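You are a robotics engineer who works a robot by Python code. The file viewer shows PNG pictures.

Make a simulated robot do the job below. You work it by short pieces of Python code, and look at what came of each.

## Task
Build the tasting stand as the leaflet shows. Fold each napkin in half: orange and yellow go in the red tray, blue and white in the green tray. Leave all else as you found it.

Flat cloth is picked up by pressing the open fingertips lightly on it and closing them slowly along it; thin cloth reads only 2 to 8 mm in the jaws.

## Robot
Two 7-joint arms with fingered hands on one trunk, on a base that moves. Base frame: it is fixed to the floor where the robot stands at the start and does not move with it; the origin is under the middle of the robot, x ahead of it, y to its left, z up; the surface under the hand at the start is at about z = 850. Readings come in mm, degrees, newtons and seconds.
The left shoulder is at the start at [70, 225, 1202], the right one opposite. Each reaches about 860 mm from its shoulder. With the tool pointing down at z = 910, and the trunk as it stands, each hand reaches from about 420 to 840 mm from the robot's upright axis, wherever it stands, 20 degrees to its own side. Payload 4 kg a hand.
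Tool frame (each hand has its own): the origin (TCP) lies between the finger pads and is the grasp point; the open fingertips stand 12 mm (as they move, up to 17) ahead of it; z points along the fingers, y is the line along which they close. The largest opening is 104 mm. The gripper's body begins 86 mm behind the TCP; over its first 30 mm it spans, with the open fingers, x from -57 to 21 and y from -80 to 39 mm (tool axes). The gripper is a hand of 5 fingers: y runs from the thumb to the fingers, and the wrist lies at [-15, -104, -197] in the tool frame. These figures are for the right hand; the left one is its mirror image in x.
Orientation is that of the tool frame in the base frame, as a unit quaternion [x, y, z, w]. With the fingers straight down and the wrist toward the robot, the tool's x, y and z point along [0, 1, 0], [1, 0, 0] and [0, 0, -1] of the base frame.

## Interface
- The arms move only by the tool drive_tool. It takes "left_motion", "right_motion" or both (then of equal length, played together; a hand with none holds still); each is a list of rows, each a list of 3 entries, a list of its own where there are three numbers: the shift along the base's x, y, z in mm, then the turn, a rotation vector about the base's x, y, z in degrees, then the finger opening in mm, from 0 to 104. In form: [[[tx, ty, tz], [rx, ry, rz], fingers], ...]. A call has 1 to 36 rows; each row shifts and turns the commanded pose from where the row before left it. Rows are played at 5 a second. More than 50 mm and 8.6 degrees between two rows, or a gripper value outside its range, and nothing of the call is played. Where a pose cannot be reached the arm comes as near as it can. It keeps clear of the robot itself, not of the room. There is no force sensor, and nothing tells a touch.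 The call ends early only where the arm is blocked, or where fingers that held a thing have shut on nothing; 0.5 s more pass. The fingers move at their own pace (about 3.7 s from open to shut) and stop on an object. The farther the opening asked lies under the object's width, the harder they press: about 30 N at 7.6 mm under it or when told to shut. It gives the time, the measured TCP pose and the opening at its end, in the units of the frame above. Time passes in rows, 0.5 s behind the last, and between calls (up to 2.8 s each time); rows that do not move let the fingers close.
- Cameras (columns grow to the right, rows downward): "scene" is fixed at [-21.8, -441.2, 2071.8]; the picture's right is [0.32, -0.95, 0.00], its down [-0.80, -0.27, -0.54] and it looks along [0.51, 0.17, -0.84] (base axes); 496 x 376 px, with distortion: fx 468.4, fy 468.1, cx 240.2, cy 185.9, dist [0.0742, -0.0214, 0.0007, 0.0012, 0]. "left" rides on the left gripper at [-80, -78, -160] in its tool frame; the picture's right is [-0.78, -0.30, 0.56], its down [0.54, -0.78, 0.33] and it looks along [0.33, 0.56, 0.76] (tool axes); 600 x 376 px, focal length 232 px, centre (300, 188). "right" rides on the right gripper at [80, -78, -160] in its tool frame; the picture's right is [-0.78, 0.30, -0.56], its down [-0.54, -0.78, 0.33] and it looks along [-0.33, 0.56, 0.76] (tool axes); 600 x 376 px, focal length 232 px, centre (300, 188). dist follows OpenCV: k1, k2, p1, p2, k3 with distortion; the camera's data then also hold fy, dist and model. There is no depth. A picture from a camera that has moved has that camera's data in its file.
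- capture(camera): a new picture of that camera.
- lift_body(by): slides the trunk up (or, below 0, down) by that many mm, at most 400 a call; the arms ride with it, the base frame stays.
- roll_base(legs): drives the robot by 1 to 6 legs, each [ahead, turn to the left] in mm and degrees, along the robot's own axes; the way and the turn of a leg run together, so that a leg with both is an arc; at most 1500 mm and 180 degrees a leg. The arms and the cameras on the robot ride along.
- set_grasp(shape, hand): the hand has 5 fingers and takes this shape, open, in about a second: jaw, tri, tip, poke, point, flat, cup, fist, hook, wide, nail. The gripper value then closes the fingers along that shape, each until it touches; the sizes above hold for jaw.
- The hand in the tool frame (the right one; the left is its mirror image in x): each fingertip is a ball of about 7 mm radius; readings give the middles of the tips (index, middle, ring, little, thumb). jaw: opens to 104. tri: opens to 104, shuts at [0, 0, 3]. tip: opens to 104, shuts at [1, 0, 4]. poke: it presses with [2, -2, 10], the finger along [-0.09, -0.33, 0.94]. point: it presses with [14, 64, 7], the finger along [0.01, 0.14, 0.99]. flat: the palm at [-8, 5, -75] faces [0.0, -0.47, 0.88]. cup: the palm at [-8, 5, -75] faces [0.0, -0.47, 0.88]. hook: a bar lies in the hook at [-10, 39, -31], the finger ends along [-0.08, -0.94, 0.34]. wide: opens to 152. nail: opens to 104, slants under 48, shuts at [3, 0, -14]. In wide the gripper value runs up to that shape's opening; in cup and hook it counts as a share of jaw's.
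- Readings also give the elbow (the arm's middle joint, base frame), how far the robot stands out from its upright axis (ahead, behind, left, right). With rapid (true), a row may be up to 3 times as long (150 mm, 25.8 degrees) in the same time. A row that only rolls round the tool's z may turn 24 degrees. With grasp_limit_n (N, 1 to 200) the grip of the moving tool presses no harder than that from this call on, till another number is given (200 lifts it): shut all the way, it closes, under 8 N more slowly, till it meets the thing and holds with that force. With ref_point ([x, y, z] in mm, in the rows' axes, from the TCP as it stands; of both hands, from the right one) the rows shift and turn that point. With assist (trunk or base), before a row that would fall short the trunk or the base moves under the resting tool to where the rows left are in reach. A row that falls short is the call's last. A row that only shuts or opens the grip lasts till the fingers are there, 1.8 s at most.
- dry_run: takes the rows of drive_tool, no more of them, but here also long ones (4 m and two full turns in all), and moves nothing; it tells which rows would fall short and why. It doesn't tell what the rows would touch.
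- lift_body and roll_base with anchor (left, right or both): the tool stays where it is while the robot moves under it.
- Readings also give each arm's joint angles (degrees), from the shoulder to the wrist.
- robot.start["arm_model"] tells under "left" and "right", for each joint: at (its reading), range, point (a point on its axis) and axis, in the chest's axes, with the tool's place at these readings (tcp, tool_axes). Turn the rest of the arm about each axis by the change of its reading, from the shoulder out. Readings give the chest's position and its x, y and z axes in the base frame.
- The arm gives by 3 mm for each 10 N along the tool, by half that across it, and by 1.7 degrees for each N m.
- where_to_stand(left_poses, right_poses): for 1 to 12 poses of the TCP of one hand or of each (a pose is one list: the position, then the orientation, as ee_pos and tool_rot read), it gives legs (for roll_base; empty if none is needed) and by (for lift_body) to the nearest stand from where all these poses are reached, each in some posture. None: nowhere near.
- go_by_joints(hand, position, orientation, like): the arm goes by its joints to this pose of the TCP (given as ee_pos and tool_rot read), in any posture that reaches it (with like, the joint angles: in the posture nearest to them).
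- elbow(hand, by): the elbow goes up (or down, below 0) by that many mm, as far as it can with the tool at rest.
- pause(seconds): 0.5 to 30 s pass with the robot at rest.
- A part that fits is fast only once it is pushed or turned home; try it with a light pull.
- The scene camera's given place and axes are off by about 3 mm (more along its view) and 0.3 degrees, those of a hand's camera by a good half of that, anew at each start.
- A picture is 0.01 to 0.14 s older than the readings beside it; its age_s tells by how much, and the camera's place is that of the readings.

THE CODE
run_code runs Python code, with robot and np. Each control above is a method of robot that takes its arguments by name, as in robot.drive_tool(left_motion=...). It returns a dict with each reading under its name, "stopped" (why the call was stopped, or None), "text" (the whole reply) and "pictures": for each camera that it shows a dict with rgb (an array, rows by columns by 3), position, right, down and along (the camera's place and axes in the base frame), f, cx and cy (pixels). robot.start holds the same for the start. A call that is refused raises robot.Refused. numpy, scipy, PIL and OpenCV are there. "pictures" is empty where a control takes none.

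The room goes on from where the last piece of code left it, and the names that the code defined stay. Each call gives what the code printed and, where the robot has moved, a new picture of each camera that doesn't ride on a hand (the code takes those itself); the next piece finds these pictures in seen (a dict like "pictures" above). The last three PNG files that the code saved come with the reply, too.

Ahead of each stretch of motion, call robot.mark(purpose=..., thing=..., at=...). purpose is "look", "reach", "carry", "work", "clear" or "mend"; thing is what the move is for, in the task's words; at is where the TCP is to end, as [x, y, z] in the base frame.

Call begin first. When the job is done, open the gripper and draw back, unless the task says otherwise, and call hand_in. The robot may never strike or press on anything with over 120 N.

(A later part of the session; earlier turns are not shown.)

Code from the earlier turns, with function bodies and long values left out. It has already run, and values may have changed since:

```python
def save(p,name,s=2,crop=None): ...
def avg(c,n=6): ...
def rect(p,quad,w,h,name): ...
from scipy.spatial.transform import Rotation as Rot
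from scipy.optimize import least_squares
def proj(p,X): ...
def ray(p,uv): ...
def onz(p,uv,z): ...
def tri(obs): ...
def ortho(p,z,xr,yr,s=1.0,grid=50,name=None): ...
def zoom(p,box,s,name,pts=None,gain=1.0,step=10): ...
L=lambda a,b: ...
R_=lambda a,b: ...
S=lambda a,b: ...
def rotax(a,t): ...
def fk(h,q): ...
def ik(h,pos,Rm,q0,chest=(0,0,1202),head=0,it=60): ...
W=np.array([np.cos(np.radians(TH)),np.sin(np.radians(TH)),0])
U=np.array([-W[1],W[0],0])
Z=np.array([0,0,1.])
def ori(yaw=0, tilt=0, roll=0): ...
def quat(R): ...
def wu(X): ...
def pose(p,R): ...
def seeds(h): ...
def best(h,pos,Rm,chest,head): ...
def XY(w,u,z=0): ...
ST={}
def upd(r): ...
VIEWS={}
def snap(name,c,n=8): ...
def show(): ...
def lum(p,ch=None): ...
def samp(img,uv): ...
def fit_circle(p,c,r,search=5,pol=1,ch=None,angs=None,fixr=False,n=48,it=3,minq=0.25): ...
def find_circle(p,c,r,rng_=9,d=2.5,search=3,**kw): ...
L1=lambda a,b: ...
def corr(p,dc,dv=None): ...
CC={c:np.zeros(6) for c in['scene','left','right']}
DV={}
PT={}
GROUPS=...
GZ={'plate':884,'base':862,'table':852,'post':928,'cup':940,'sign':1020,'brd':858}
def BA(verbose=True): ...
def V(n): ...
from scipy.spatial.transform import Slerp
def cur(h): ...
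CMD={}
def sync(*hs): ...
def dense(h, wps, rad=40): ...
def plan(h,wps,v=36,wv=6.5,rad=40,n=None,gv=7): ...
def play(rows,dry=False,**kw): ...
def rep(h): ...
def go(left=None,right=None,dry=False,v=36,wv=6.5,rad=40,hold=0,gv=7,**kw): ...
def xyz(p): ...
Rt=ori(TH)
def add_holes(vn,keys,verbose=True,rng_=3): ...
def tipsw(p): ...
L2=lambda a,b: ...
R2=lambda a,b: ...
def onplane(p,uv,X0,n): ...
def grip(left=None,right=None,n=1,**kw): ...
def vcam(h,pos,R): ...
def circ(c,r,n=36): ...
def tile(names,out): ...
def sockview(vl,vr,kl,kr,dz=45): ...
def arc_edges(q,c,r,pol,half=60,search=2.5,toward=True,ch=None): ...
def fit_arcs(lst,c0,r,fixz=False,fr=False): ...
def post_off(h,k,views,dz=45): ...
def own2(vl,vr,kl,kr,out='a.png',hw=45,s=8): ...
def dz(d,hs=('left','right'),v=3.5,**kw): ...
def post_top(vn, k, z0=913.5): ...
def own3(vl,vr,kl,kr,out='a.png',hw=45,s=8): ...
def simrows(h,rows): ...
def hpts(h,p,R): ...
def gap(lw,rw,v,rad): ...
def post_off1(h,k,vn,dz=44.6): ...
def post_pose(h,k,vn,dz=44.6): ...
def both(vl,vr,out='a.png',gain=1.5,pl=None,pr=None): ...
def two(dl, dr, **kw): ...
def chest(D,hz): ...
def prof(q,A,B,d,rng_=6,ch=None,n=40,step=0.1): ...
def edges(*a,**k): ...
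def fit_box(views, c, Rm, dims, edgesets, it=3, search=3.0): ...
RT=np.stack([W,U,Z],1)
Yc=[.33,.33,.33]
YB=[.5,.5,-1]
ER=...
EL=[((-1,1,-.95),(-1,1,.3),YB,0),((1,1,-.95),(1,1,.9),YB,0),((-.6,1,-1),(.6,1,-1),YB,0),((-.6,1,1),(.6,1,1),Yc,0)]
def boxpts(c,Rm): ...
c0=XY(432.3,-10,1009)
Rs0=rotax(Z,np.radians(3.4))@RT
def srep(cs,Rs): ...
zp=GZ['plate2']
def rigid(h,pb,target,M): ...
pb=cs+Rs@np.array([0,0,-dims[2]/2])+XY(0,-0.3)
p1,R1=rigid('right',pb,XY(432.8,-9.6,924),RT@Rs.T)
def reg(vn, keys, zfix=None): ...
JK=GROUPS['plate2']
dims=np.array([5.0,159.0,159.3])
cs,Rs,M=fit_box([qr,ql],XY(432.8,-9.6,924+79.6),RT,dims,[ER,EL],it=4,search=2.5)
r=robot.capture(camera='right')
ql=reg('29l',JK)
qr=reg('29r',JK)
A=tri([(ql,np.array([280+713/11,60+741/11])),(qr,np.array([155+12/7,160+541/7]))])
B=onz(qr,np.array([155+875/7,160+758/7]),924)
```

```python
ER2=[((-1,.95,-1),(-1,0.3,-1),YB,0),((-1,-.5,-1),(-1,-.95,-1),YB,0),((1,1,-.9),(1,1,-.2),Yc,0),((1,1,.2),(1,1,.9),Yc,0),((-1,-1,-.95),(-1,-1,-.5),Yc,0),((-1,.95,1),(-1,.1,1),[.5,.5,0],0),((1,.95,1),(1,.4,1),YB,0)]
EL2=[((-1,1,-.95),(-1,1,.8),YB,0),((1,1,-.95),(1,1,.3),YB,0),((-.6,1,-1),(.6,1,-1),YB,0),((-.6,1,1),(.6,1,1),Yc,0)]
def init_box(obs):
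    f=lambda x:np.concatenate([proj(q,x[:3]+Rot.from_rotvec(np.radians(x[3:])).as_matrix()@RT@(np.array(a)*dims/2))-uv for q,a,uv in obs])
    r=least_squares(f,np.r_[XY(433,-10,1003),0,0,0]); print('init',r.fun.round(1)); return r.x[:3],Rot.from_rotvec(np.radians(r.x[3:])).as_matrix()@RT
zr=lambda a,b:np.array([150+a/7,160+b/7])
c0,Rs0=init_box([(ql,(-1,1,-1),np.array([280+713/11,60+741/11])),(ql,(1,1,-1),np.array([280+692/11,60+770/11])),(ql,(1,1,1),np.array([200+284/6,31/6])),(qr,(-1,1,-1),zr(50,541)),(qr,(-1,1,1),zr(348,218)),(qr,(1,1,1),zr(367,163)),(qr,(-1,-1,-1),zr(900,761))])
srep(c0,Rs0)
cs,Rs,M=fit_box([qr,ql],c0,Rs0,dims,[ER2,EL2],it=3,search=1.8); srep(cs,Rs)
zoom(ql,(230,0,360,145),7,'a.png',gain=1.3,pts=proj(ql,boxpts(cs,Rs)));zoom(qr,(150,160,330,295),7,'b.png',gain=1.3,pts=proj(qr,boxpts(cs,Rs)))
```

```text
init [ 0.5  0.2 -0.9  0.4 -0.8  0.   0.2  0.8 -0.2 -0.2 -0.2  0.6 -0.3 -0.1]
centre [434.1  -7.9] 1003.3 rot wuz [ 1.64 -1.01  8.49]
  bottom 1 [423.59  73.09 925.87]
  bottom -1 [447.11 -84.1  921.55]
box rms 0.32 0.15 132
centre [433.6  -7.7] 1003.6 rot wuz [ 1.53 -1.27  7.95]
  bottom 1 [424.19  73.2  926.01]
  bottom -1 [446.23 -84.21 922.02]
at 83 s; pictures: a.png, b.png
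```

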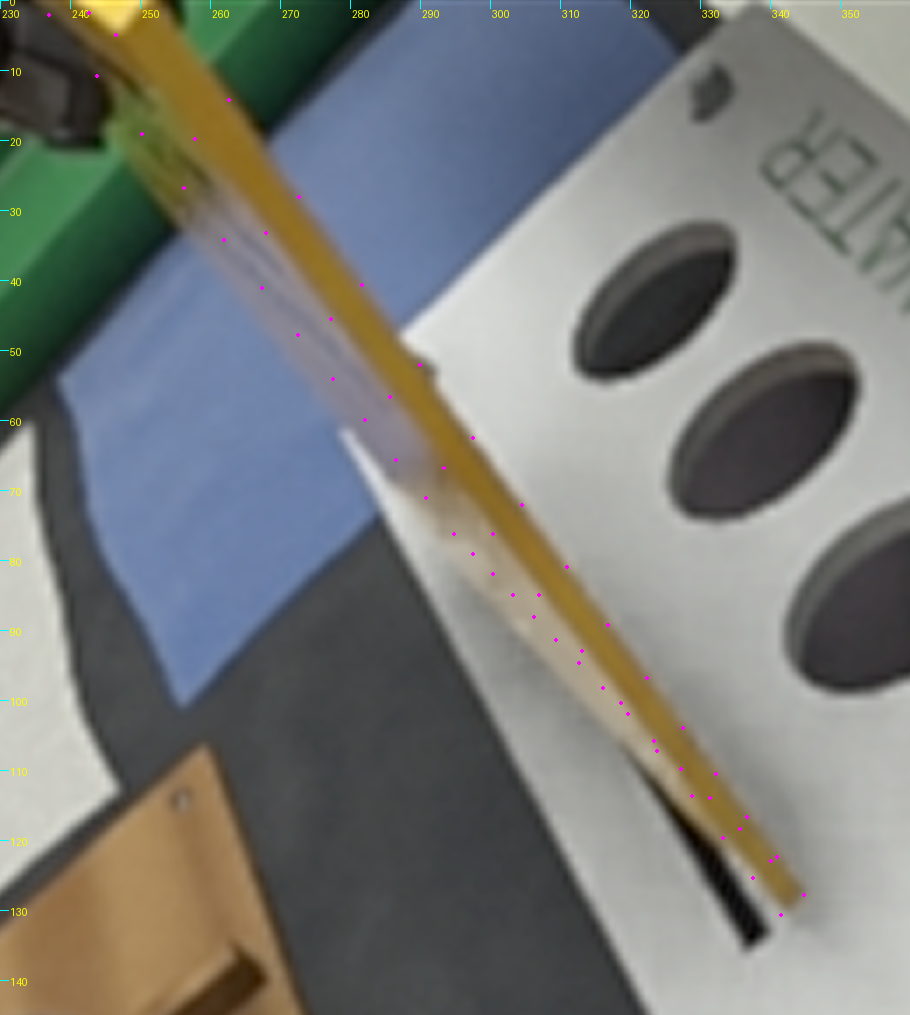

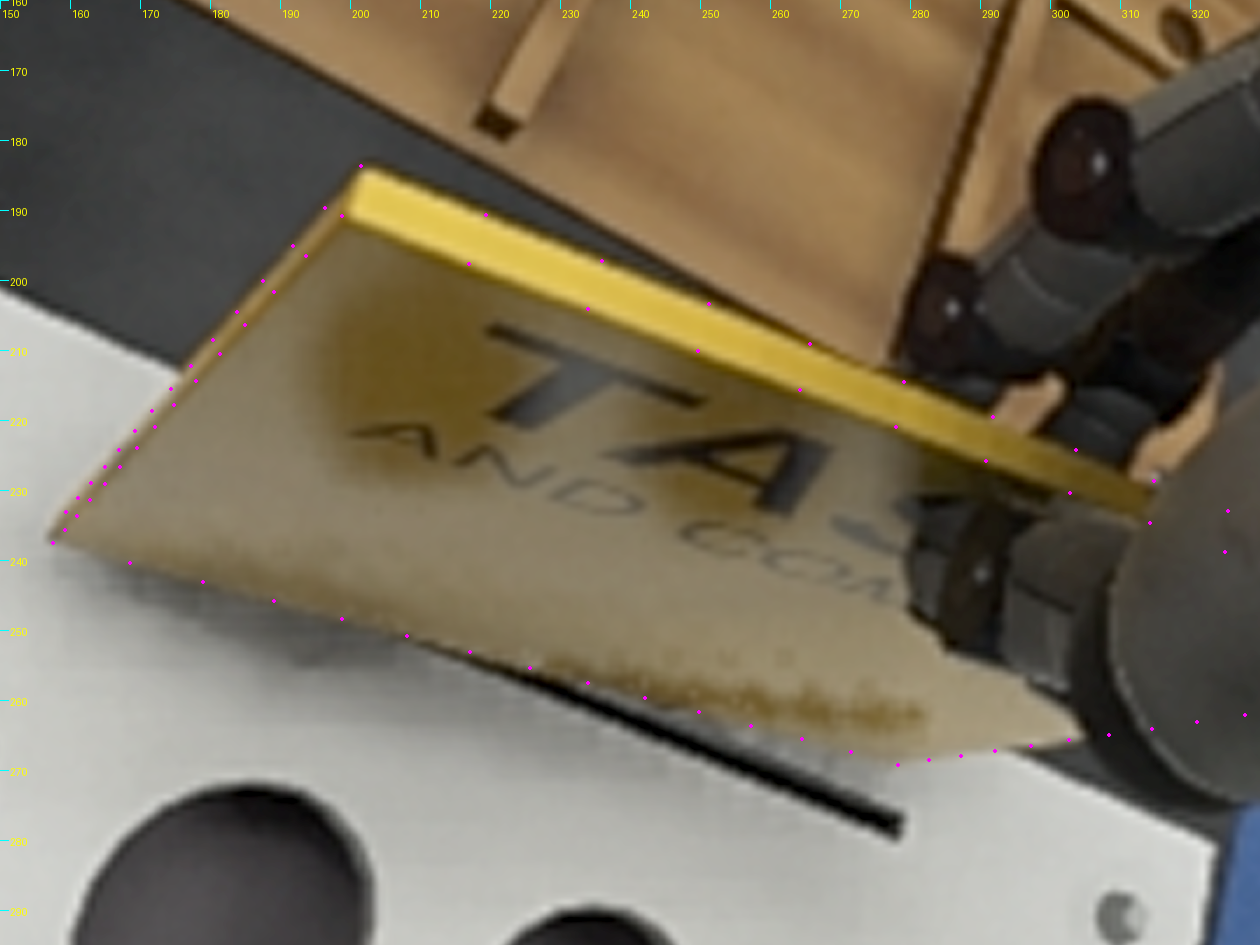

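```python
pb=cs+Rs@np.array([0,0,-dims[2]/2])
p1,R1=rigid('right',pb,XY(432.8,-9.6,925),RT@Rs.T)
robot.mark(purpose='mend',thing='sign',at=xyz(p1))
r=go(right=[(p1,R1)],v=2,wv=2,grasp_limit_n=11,hold=2)
print(ST['right_fingertips'])
snap('30l','left',12); snap('30r','right',12); ql=reg('30l',JK); qr=reg('30r',JK)
c0=XY(432.8,-9.6,925+79.6)
zoom(ql,(220,0,360,145),7,'a.png',gain=1.3,pts=proj(ql,boxpts(c0,RT)));zoom(qr,(150,160,330,295),7,'b.png',gain=1.3,pts=proj(qr,boxpts(c0,RT)))
```

```text
right wuz [433.9 -10.3] 1069.6 err [ 0.7  0.6 -0.8] [-0.11  0.22 -0.12] grip 0.0 q [84.0, 16.0, -94.0, 122.0, 47.0, -107.0, 112.0]
[[7.6, 7.2, 4.2], [-9.2, 7.1, 4.1], [-25.9, -3.8, -66.2], [-37.3, -5.9, -69.9], [-0.1, -7.9, 3.5]]
reg 30l 4 [-0.13  0.01 -0.11  0.02  0.    0.01]
reg 30r 4 [ 0.34  0.04  0.1  -0.02 -0.03 -0.02]
at 85 s; pictures: scene, a.png, b.png
```

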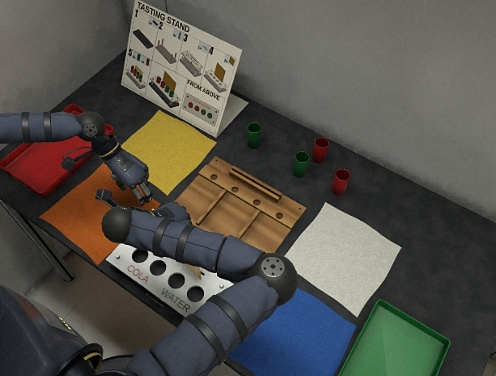

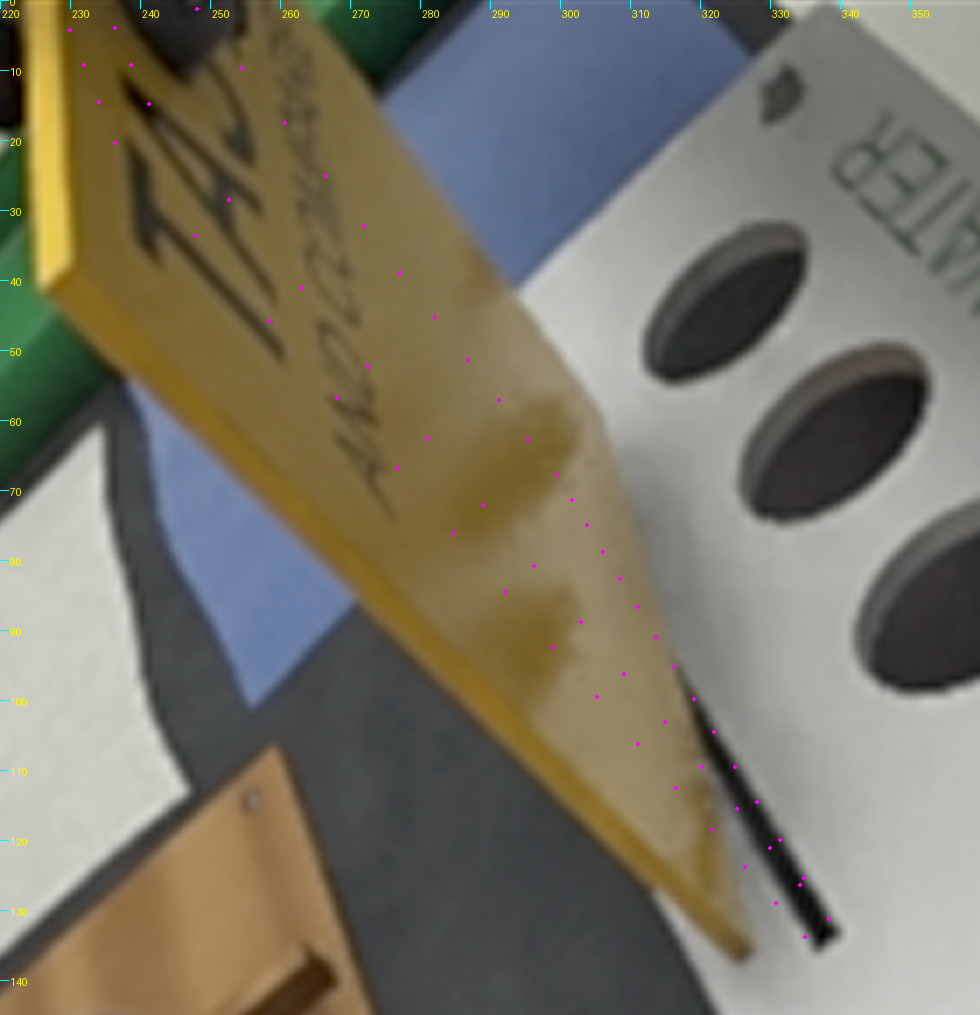

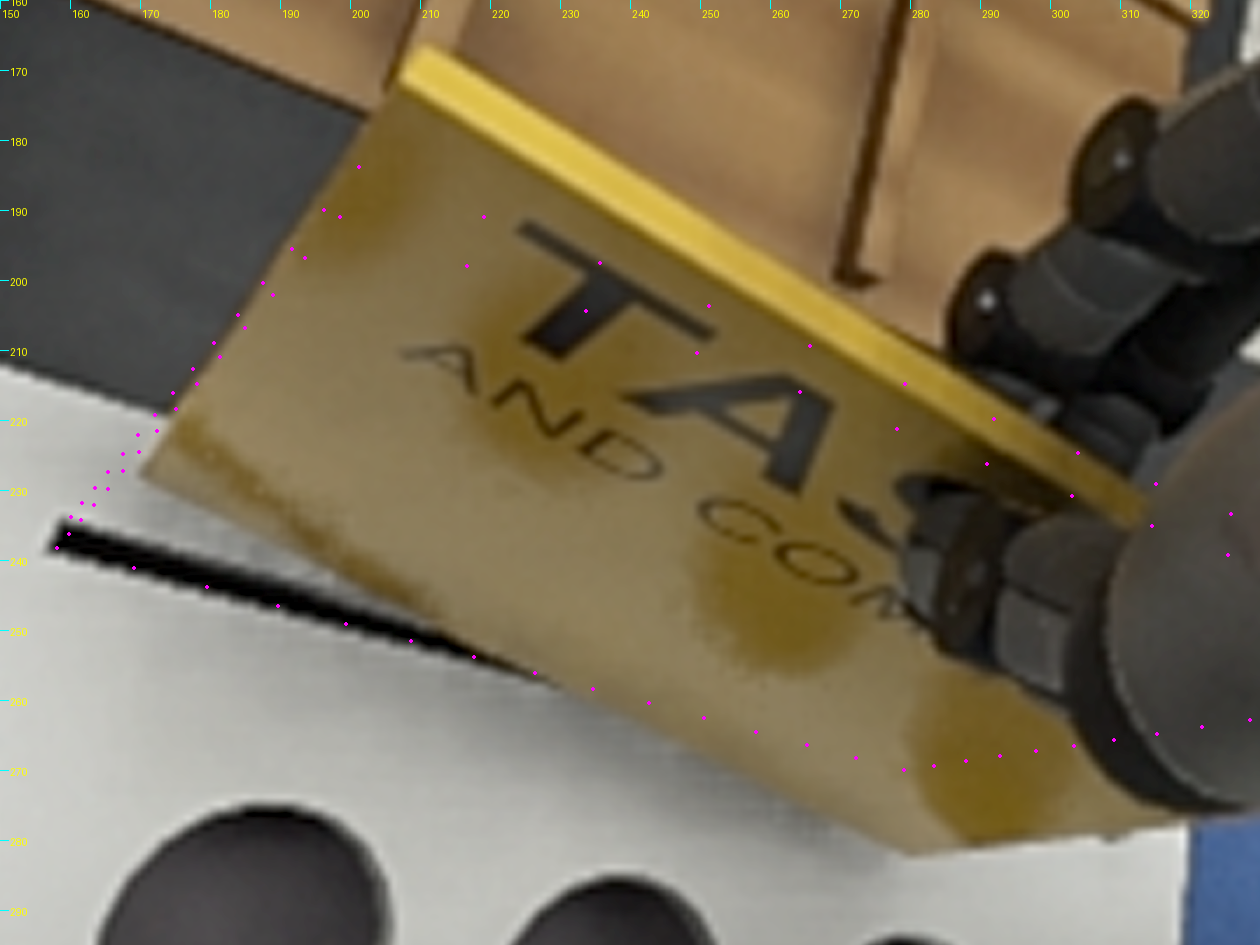

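```python
zl=lambda a,b:np.array([220+a/7,b/7])
c0,Rs0=init_box([(ql,(-1,1,-1),zl(753,953)),(ql,(1,1,1),zl(38,295)),(ql,(-1,1,1),zl(73,264)),(qr,(-1,1,-1),zr(140,473)),(qr,(-1,1,1),zr(398,77)),(qr,(1,1,1),zr(423,42)),(qr,(-1,-1,-1),zr(910,857))])
ER3=[((-1,.95,-1),(-1,0.35,-1),YB,0),((-1,-.2,-1),(-1,-.95,-1),YB,0),((-1,1,-.95),(-1,1,-.6),YB,0),((-1,1,-.2),(-1,1,.9),Yc,0),((-1,-1,-.95),(-1,-1,-.4),YB,0),((-1,.95,1),(-1,.2,1),[.5,.5,0],0),((1,.95,1),(1,.3,1),YB,0)]
EL3=[((1,1,-.95),(1,1,.9),YB,0),((-1,.9,-1),(-1,.4,-1),YB,0),((-1,-.2,-1),(-1,-.9,-1),YB,0),((-1,-1,-.9),(-1,-1,-.3),YB,0),((-.6,1,1),(.6,1,1),Yc,0),((-1,.95,1),(-1,.7,1),Yc,0),((1,.95,1),(1,.7,1),YB,0)]
cs,Rs,M=fit_box([qr,ql],c0,Rs0,dims,[ER3,EL3],it=3,search=1.8); srep(cs,Rs)
pb=cs+Rs@np.array([0,0,-dims[2]/2])
p1,R1=rigid('right',pb,XY(432.8,-9.6,924.5),RT@Rs.T)
print(wu(p1),p1[2],np.degrees(Rot.from_matrix(R1@Rt.T).as_rotvec()))
```

```text
init [ 0.1  0.7  0.1 -0.1 -0.4  0.   0.   0.3 -0.2  0.3  0.1 -0.1  0.3  0.1]
box rms 0.33 0.2 168
centre [433.2 -12.1] 1003.5 rot wuz [ -2.23   0.44 -11.1 ]
  bottom 1 [447.62  62.84 920.8 ]
  bottom -1 [417.06 -93.07 927.07]
[432.3 -11. ] 1071.0178060694209 [-3.04043167e-01 -2.14298123e+00  1.07013155e-03]
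at 85 s; pictures: none, as the robot has not moved
```

```python
pm_=CMD['right'][0]; Rm_=CMD['right'][1]
Rh=Slerp([0,1],Rot.from_matrix([Rm_,R1]))(0.15).as_matrix()
r=go(right=[(pm_+[0,0,3],Rh),(p1+[0,0,1],R1)],v=3,wv=2.5,rad=0,hold=1)
print(ST['right_fingertips'])
snap('31l','left',16); snap('31r','right',16); ql=reg('31l',JK); qr=reg('31r',JK)
c0=XY(432.8,-9.6,925.5+79.6)
zoom(ql,(220,0,360,145),7,'a.png',gain=1.3,pts=proj(ql,boxpts(c0,RT)));zoom(qr,(150,160,330,295),7,'b.png',gain=1.3,pts=proj(qr,boxpts(c0,RT)))
```

```text
right wuz [432.9 -10.6] 1071.6 err [ 0.6  0.3 -0.4] [-0.49 -0.04 -0.11] grip 0.0 q [88.0, 21.0, -98.0, 126.0, 46.0, -96.0, 106.0]
[[7.6, 7.2, 4.2], [-9.2, 7.1, 4.1], [-25.9, -3.8, -66.2], [-37.3, -5.9, -69.9], [-0.1, -7.9, 3.5]]
reg 31l 4 [-0.16  0.03 -0.08  0.02  0.01  0.01]
reg 31r 4 [ 0.37 -0.04  0.3  -0.02 -0.04 -0.03]
at 87 s; pictures: scene, a.png, b.png
```

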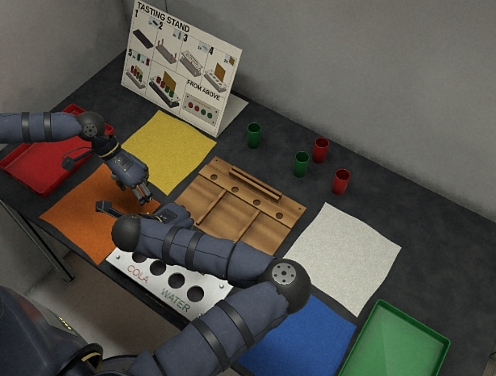

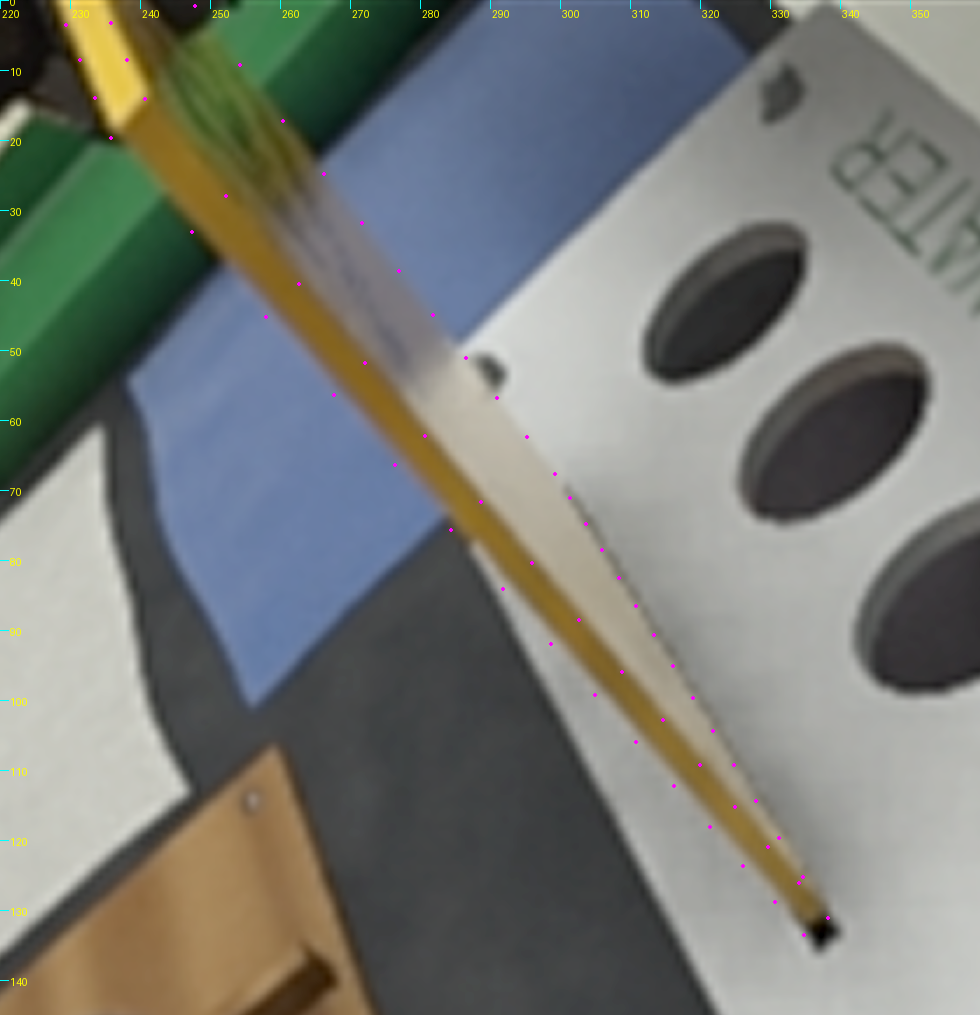

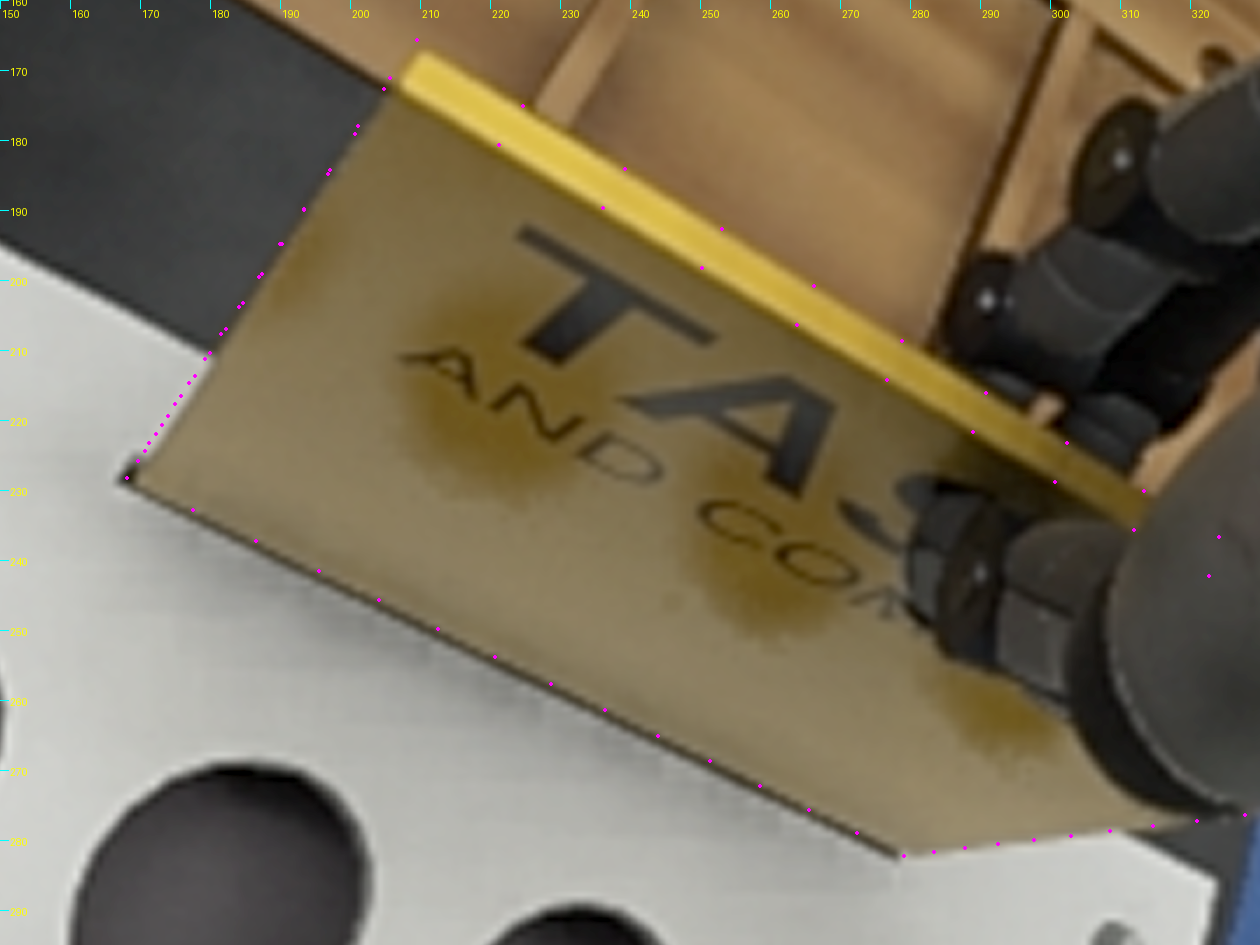

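```python
ER4=[((-1,.95,-1),(-1,0.1,-1),YB,0),((-1,-.1,-1),(-1,-.95,-1),YB,0),((-1,1,-.9),(-1,1,-.4),YB,0),((-1,1,0),(-1,1,.9),Yc,0),((-1,-1,-.95),(-1,-1,-.4),YB,0),((-1,.95,1),(-1,.2,1),[.5,.5,0],0),((1,.95,1),(1,.3,1),YB,0)]
EL4=[((-1,1,-.85),(-1,1,.3),YB,0),((1,1,-.95),(1,1,.9),YB,0),((-.6,1,-1),(.6,1,-1),YB,0),((-.6,1,1),(.6,1,1),Yc,0)]
for wd in(157,158,159):
    dims=np.array([5.0,wd,159.3]); print(wd)
    cs,Rs,M=fit_box([qr,ql],c0,RT,dims,[ER4,EL4],it=3,search=1.8); srep(cs,Rs)
for a,b in[(65,45),(10,-10),(-60,-85)]:
    print(a,'slot',edges(qr,XY(431,a,zp),XY(431,b,zp),W,4),'sign YB',edges(qr,XY(431,a,925.5),XY(431,b,925.5),W,4,ch=YB))
q30=V('30r')
print(edges(q30,XY(433,65,zp),XY(433,45,zp),W,5),edges(q30,XY(432,71,zp),XY(434,71,zp),U,4)); q29=V('29r'); print(edges(q29,XY(433,-60,zp),XY(433,-85,zp),W,5),edges(q29,XY(432,-90,zp),XY(434,-90,zp),U,4))
```

```text
157
box rms 0.33 0.15 132
centre [432.4  -9.4] 1005.5 rot wuz [-0.32  0.19  0.2 ]
  bottom 1 [431.91  68.67 925.45]
  bottom -1 [432.46 -88.33 926.32]
158
box rms 0.32 0.15 132
centre [432.6  -9.9] 1005.5 rot wuz [-0.27  0.22  0.33]
  bottom 1 [431.82  68.74 925.44]
  bottom -1 [432.73 -89.25 926.19]
159
box rms 0.32 0.15 132
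centre [432.7 -10.4] 1005.4 rot wuz [-0.24  0.23  0.46]
  bottom 1 [431.74  68.81 925.43]
  bottom -1 [433.03 -90.19 926.09]
65 slot [(-1.2, -62.3), (0.4, 33.9)] sign YB [(-1.5, 10.0)]
10 slot [(-1.2, -53.3), (0.6, 37.3)] sign YB [(-1.1, 9.2)]
-60 slot [(-1.0, -64.7), (0.9, 40.1)] sign YB [(-0.8, 8.0)]
[(-2.9, -90.3), (2.7, 64.3)] [(0.0, 107.7)]
[(-2.7, -71.5), (2.8, 41.5)] [(-0.1, -55.9)]
at 87 s; pictures: none, as the robot has not moved
```

```python
dims=np.array([5.0,158,159.3])
p1,R1=rigid('right',XY(432.25,-10.1,925.8),XY(432.9,-9.6,923.5),rotax(Z,np.radians(-0.3)))
robot.mark(purpose='work',thing='sign',at=xyz(p1-[0,0,50]))
r=go(right=[(p1,R1),(p1-[0,0,6.5],)],v=[1.2,1.7],rad=0)
print(ST['right_fingertips'])
snap('32l','left',12); snap('32r','right',12); ql=reg('32l',JK); qr=reg('32r',JK)
c0=XY(432.9,-9.6,917+79.6)
zoom(ql,(220,0,360,145),7,'a.png',gain=1.3,pts=proj(ql,boxpts(c0,RT)));zoom(qr,(150,160,330,295),7,'b.png',gain=1.3,pts=proj(qr,boxpts(c0,RT)))
```

```text
right wuz [433.   -9.5] 1065.5 err [0.3 1.  2.3] [-0.42 -0.13  0.03] grip 0.0 q [87.0, 21.0, -98.0, 126.0, 44.0, -95.0, 106.0]
[[7.6, 7.2, 4.2], [-9.2, 7.1, 4.1], [-25.9, -3.8, -66.2], [-37.3, -5.9, -69.9], [-0.1, -7.9, 3.5]]
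reg 32l 4 [-0.18 -0.01 -0.08  0.02  0.01  0.01]
reg 32r 4 [ 0.34 -0.06  0.22 -0.02 -0.03 -0.03]
at 88 s; pictures: scene, a.png, b.png
```

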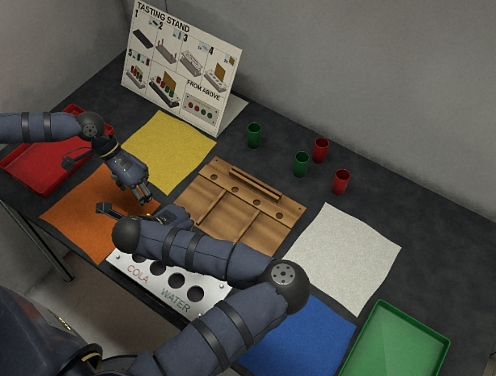

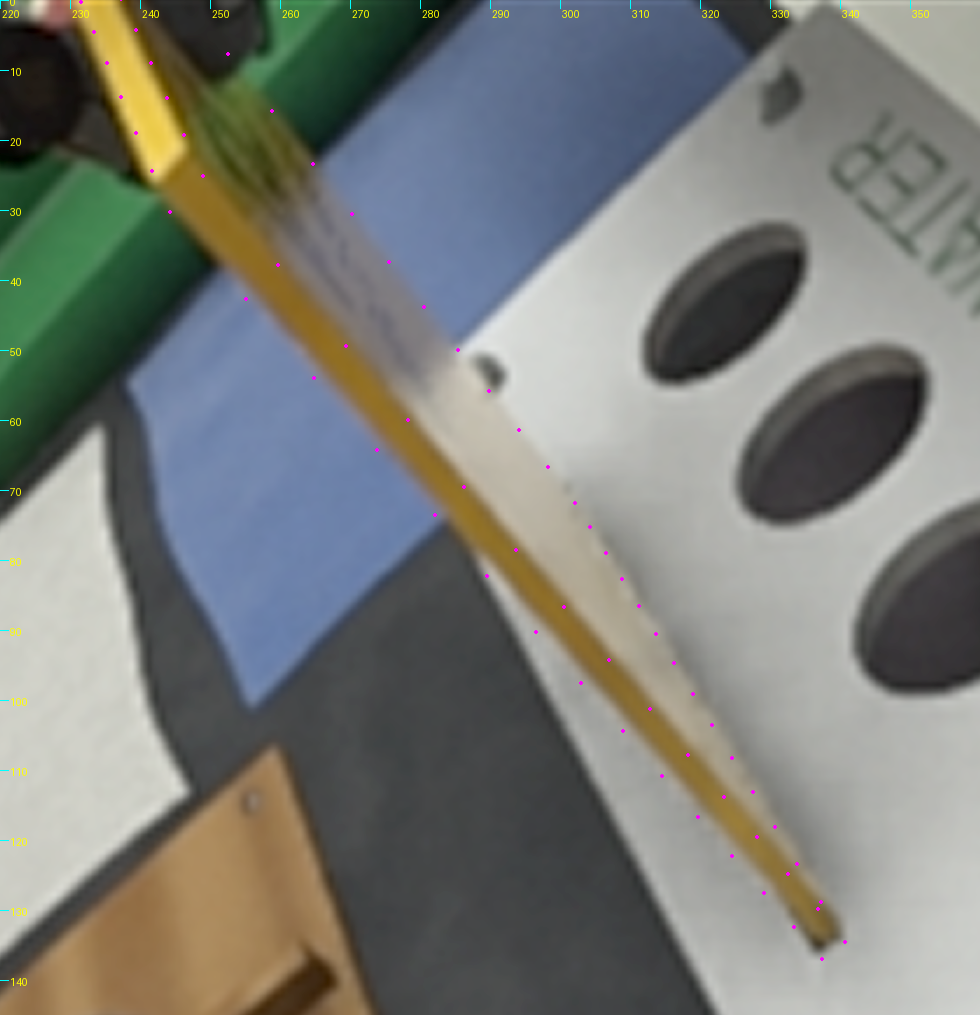

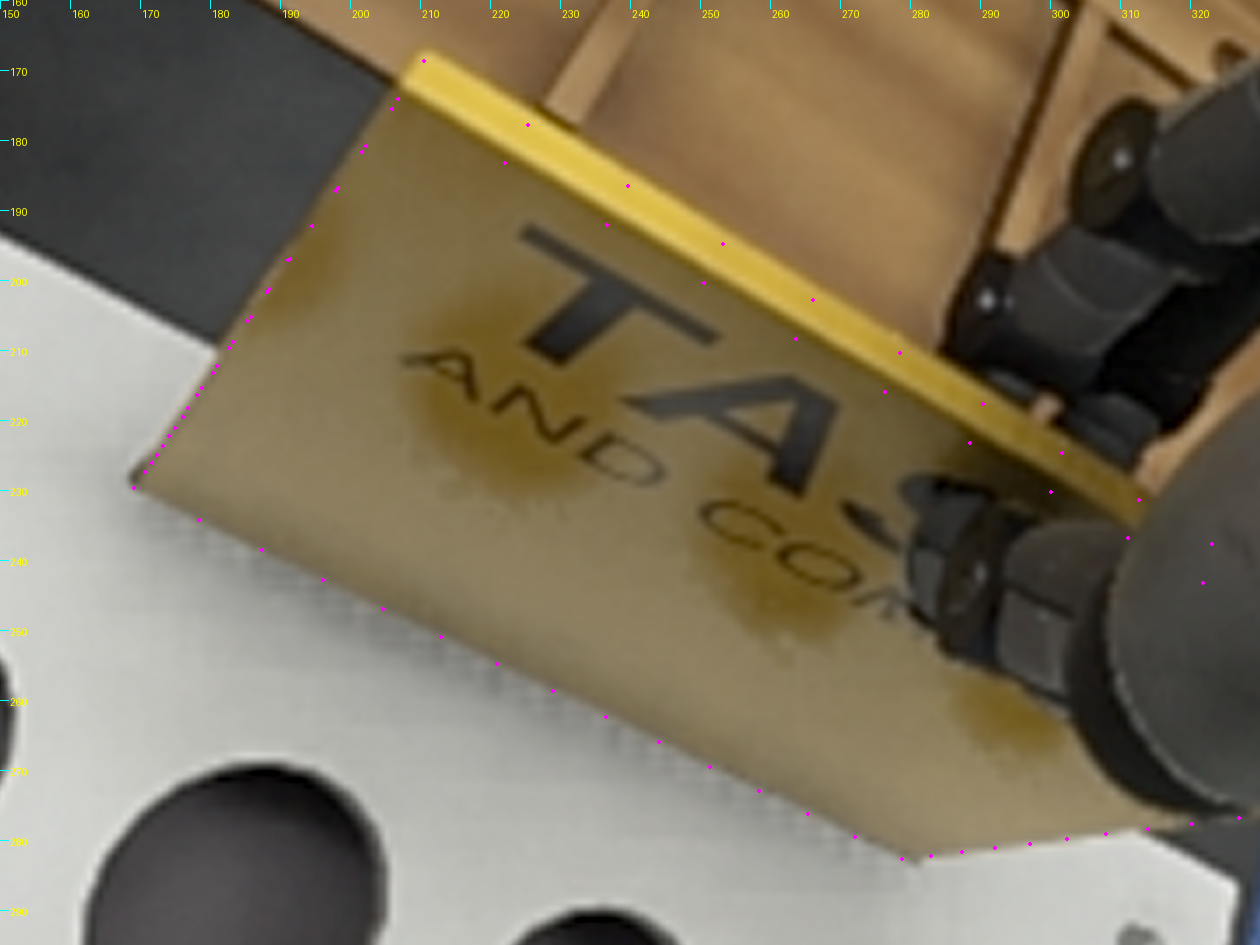

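```python
def diag(qr,ql):
    for a,b in[(66,50),(40,20),(10,-10),(-30,-50),(-65,-85)]:
        print(a,'lum',edges(qr,XY(431,a,zp),XY(431,b,zp),W,4),'YB',edges(qr,XY(431,a,zp),XY(431,b,zp),W,4,ch=YB))
diag(qr,ql)
cs,Rs,M=fit_box([qr,ql],XY(432.9,-9.6,920+79.6),RT,dims,[ER4,EL4],it=3,search=1.8); srep(cs,Rs)
slot=np.array([XY(w,u,zp) for w in(430.05,435.75) for u in np.linspace(71,-90.1,30)])
zoom(ql,(320,115,346,141),26,'t0.jpg',gain=1.3,pts=proj(ql,slot));zoom(V('25l'),(320,115,346,141),26,'t1.jpg',gain=1.3,pts=proj(V('25l'),slot));tile(['t0.jpg','t1.jpg'],'a.png')
zoom(qr,(160,215,190,245),22,'t0.jpg',gain=1.3,pts=proj(qr,slot));zoom(qr,(262,265,292,295),22,'t1.jpg',gain=1.3,pts=proj(qr,slot));tile(['t0.jpg','t1.jpg'],'b.png')
```

```text
66 lum [(-1.7, -28.0)] YB [(-1.5, 9.2)]
40 lum [(-1.6, -16.0)] YB [(-1.4, 9.1)]
10 lum [(-1.4, -19.0)] YB [(-1.4, 8.1)]
-30 lum [(-1.4, -23.9)] YB [(-1.3, 8.2)]
-65 lum [(-1.4, -27.8)] YB [(-0.6, 7.9)]
box rms 0.35 0.2 132
centre [432.4  -8.8] 1000.5 rot wuz [-0.39  0.26  0.35]
  bottom 1 [431.59  69.68 920.31]
  bottom -1 [432.57 -88.31 921.38]
at 88 s; pictures: a.png, b.png
```

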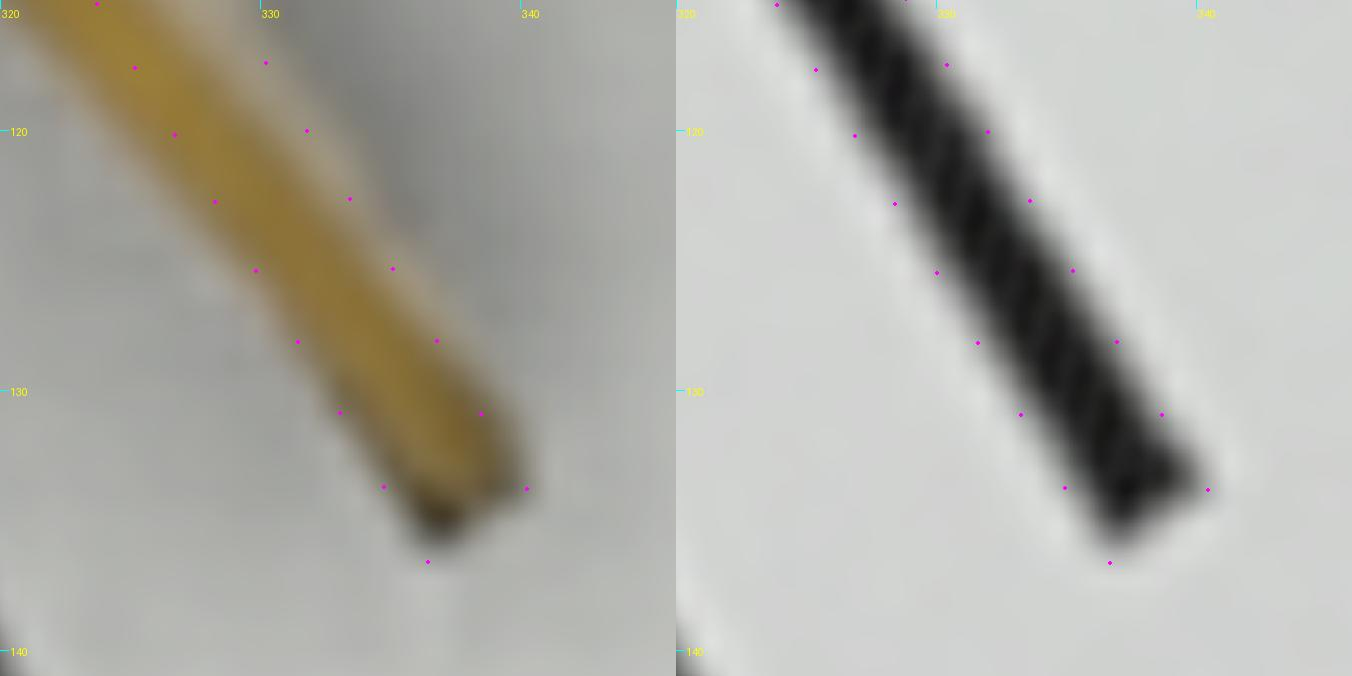

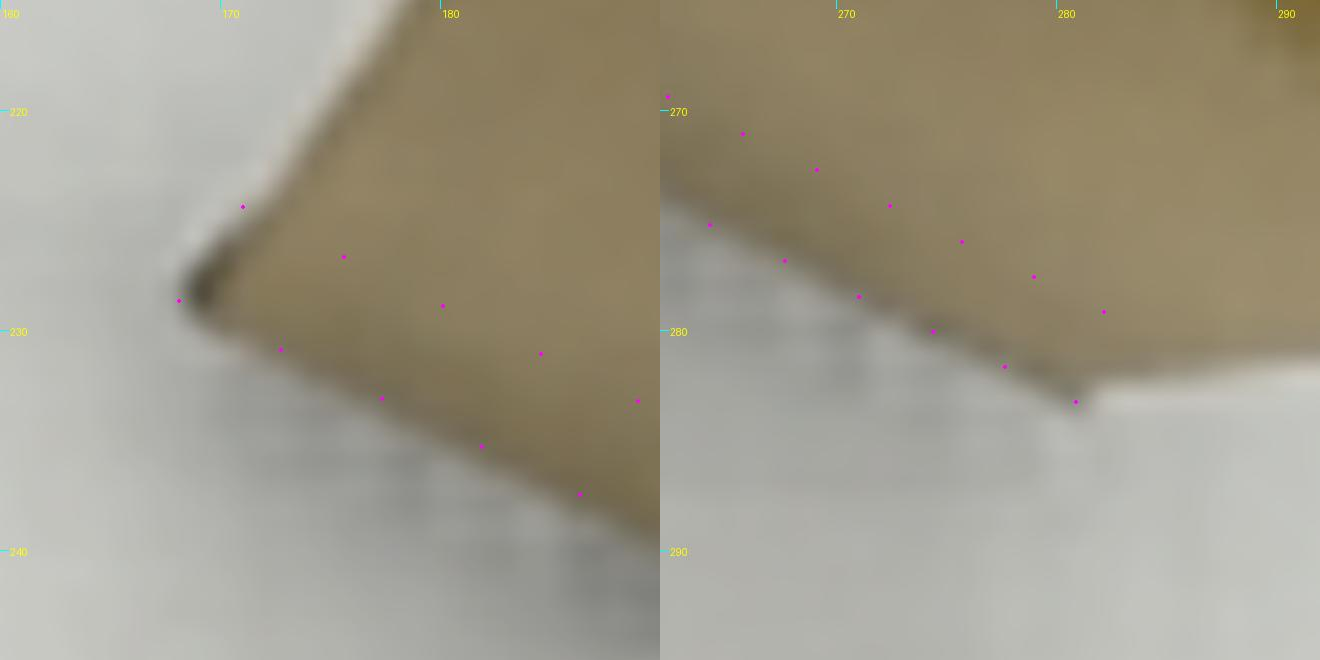

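```python
p0,R0_=CMD['right']; R1=rotax(Z,np.radians(-0.4))@R0_
r=go(right=[(p0+[0,0,4.2],R0_),(p0+XY(0.8,-0.2,4.2),R1),(p0+XY(0.8,-0.2,-0.5),R1)],v=[2.1,0.8,1.6],rad=0)
snap('33l','left',12); snap('33r','right',12); ql=reg('33l',JK); qr=reg('33r',JK)
diag(qr,ql)
zoom(ql,(320,115,346,141),26,'t0.jpg',gain=1.3,pts=proj(ql,slot));zoom(qr,(160,215,190,245),22,'t1.jpg',gain=1.3,pts=proj(qr,slot));tile(['t0.jpg','t1.jpg'],'a.png')
```

```text
right wuz [433.8 -10.1] 1065.5 err [0.2 0.6 2.8] [-0.44 -0.29  0.02] grip 0.0 q [87.0, 21.0, -98.0, 126.0, 44.0, -96.0, 106.0]
reg 33l 4 [-0.15 -0.04 -0.07  0.02  0.    0.01]
reg 33r 4 [ 0.31 -0.05  0.3  -0.02 -0.03 -0.01]
66 lum [(-3.6, -35.3)] YB [(-3.3, 8.9)]
40 lum [(-3.2, -23.8)] YB [(-2.9, 8.0)]
10 lum [(-2.7, -23.0)] YB [(-2.6, 8.1)]
-30 lum [(-2.0, -25.3)] YB [(-1.7, 8.2)]
-65 lum [(-1.3, -29.2)] YB [(-1.0, 7.5)]
at 90 s; pictures: scene, a.png
```

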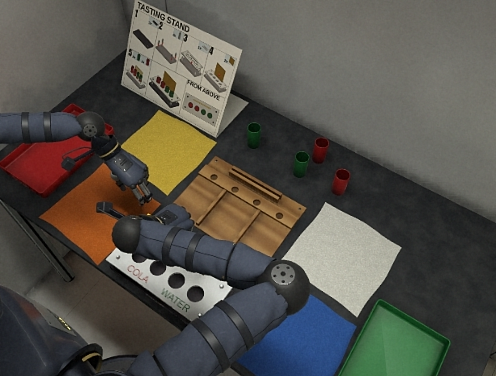

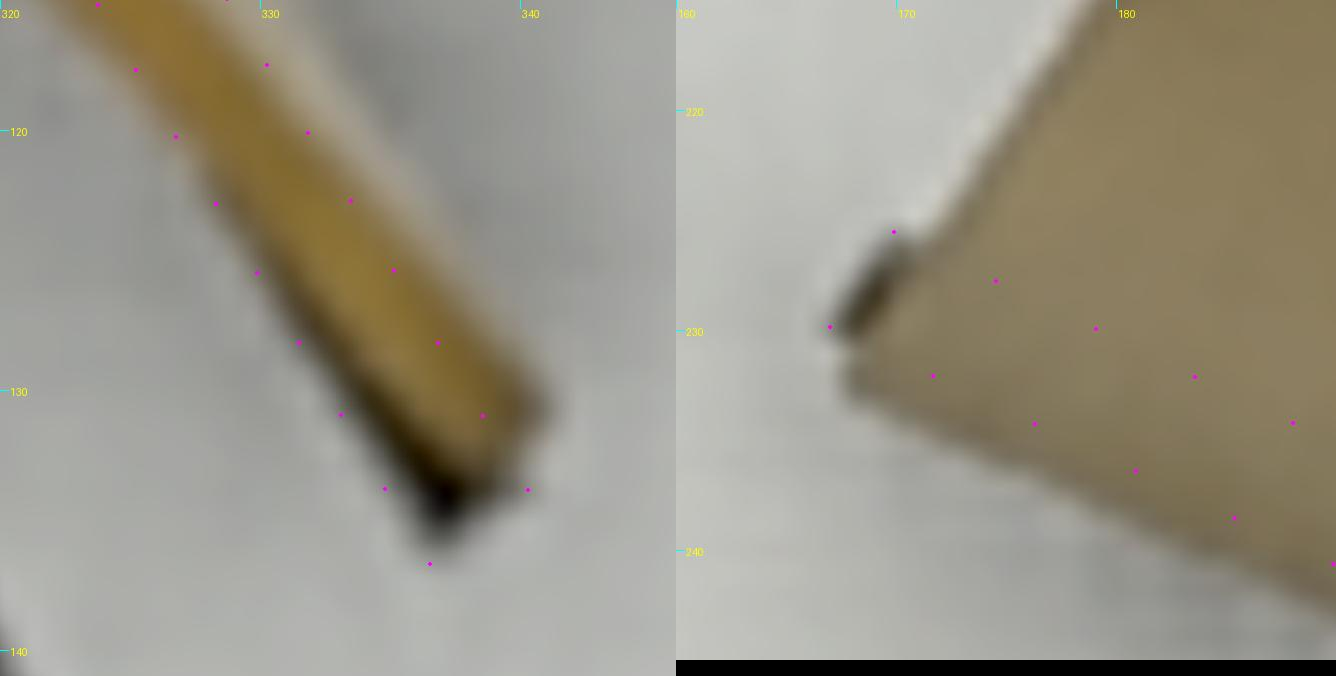

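```python
p0,R0_=CMD['right']
r=go(right=[(p0+[0,0,5.8],)],v=2,rad=0,hold=1)
k=34
def look():
    global k,ql,qr,cs,Rs
    snap('%dl'%k,'left',12); snap('%dr'%k,'right',12); ql=reg('%dl'%k,JK); qr=reg('%dr'%k,JK); k+=1
    zb=cur('right')[0][2]-145.5
    cs,Rs,M=fit_box([qr,ql],XY(432.4,-9.4,zb+79.6),RT,dims,[ER4,EL4],it=4,search=2.8); srep(cs,Rs)
    e=[]
    for a,b in[(66,50),(40,20),(10,-10),(-30,-50),(-65,-85)]:
        x=edges(qr,XY(430,a,zb),XY(430,b,zb),W,5,ch=YB); e.append(round(430+max(x,key=lambda t:t[1])[0],2))
    print('zb',round(zb,1),'front edge',e,ST['right_fingertips'])
    zoom(ql,(320,115,346,141),26,'t0.jpg',gain=1.3,pts=proj(ql,slot));zoom(qr,(160,215,190,245),22,'t1.jpg',gain=1.3,pts=proj(qr,slot));tile(['t0.jpg','t1.jpg'],'a.png')
    return np.array(e)
e=look()
```

```text
right wuz [433.4 -10.3] 1068.3 err [-0.2  0.5 -0.2] [-0.48 -0.04  0.02] grip 0.0 q [88.0, 21.0, -98.0, 126.0, 45.0, -95.0, 107.0]
reg 34l 4 [-0.11  0.01 -0.11  0.03 -0.    0.01]
reg 34r 4 [ 0.35 -0.04  0.23 -0.01 -0.04 -0.01]
box rms 0.44 0.2 132
centre [431.8 -10.7] 1002.7 rot wuz [-1.23  1.11  1.11]
  bottom 1 [428.76  66.57 921.38]
  bottom -1 [431.84 -91.37 924.73]
zb 922.8 front edge [426.3, 426.8, 427.8, 428.5, 429.4] [[8.2, 6.5, 4.4], [-9.2, 7.1, 4.1], [-25.9, -3.8, -66.2], [-37.3, -5.9, -69.9], [-1.2, -7.6, 2.3]]
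at 91 s; pictures: scene, a.png
```

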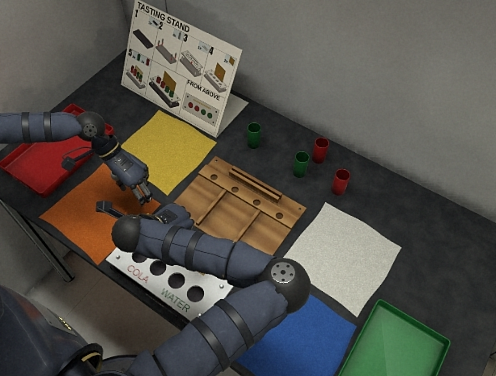

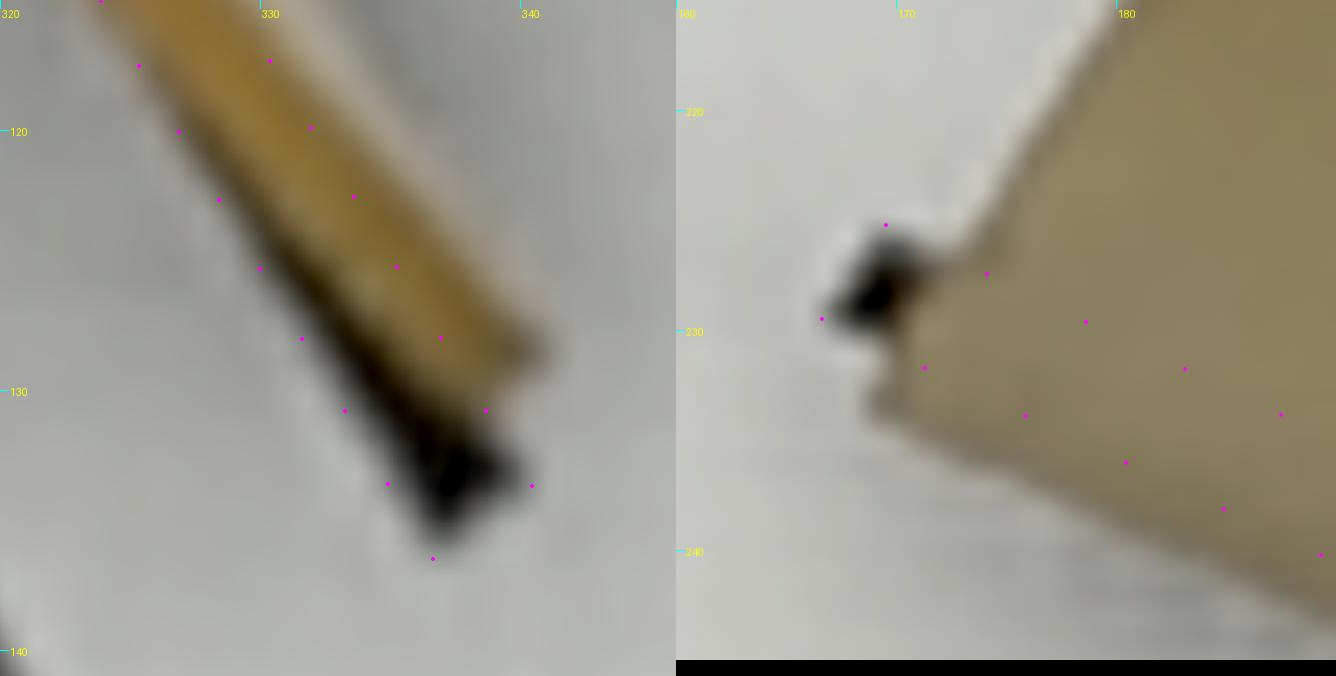

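```python
pb=cs+Rs@np.array([0,0,-dims[2]/2])
p1,R1=rigid('right',pb,XY(432.9,-9.55,923.2),RT@Rs.T)
r=go(right=[(p1+[0,0,2.5],R1),(p1,R1)],v=[1.3,1.3],rad=0,hold=1)
e=look()
```

```text
right wuz [434.1 -10.5] 1068.9 err [0.7 0.4 0.2] [-0.05  0.03 -0.09] grip 0.0 q [87.0, 22.0, -98.0, 127.0, 44.0, -96.0, 108.0]
reg 35l 4 [-0.13  0.   -0.07  0.02  0.    0.01]
reg 35r 4 [ 0.32 -0.06  0.31 -0.02 -0.03 -0.02]
box rms 0.31 0.15 132
centre [433.6  -9.9] 1002.7 rot wuz [-0.09  0.43  0.83]
  bottom 1 [431.87  68.98 922.93]
  bottom -1 [434.16 -89.   923.18]
zb 923.4 front edge [429.8, 430.1, 430.4, 431.0, 431.3] [[8.2, 6.5, 4.4], [-8.4, 7.4, 3.3], [-25.9, -3.8, -66.2], [-37.3, -5.9, -69.9], [-1.2, -7.6, 2.3]]
at 93 s; pictures: scene, a.png
```

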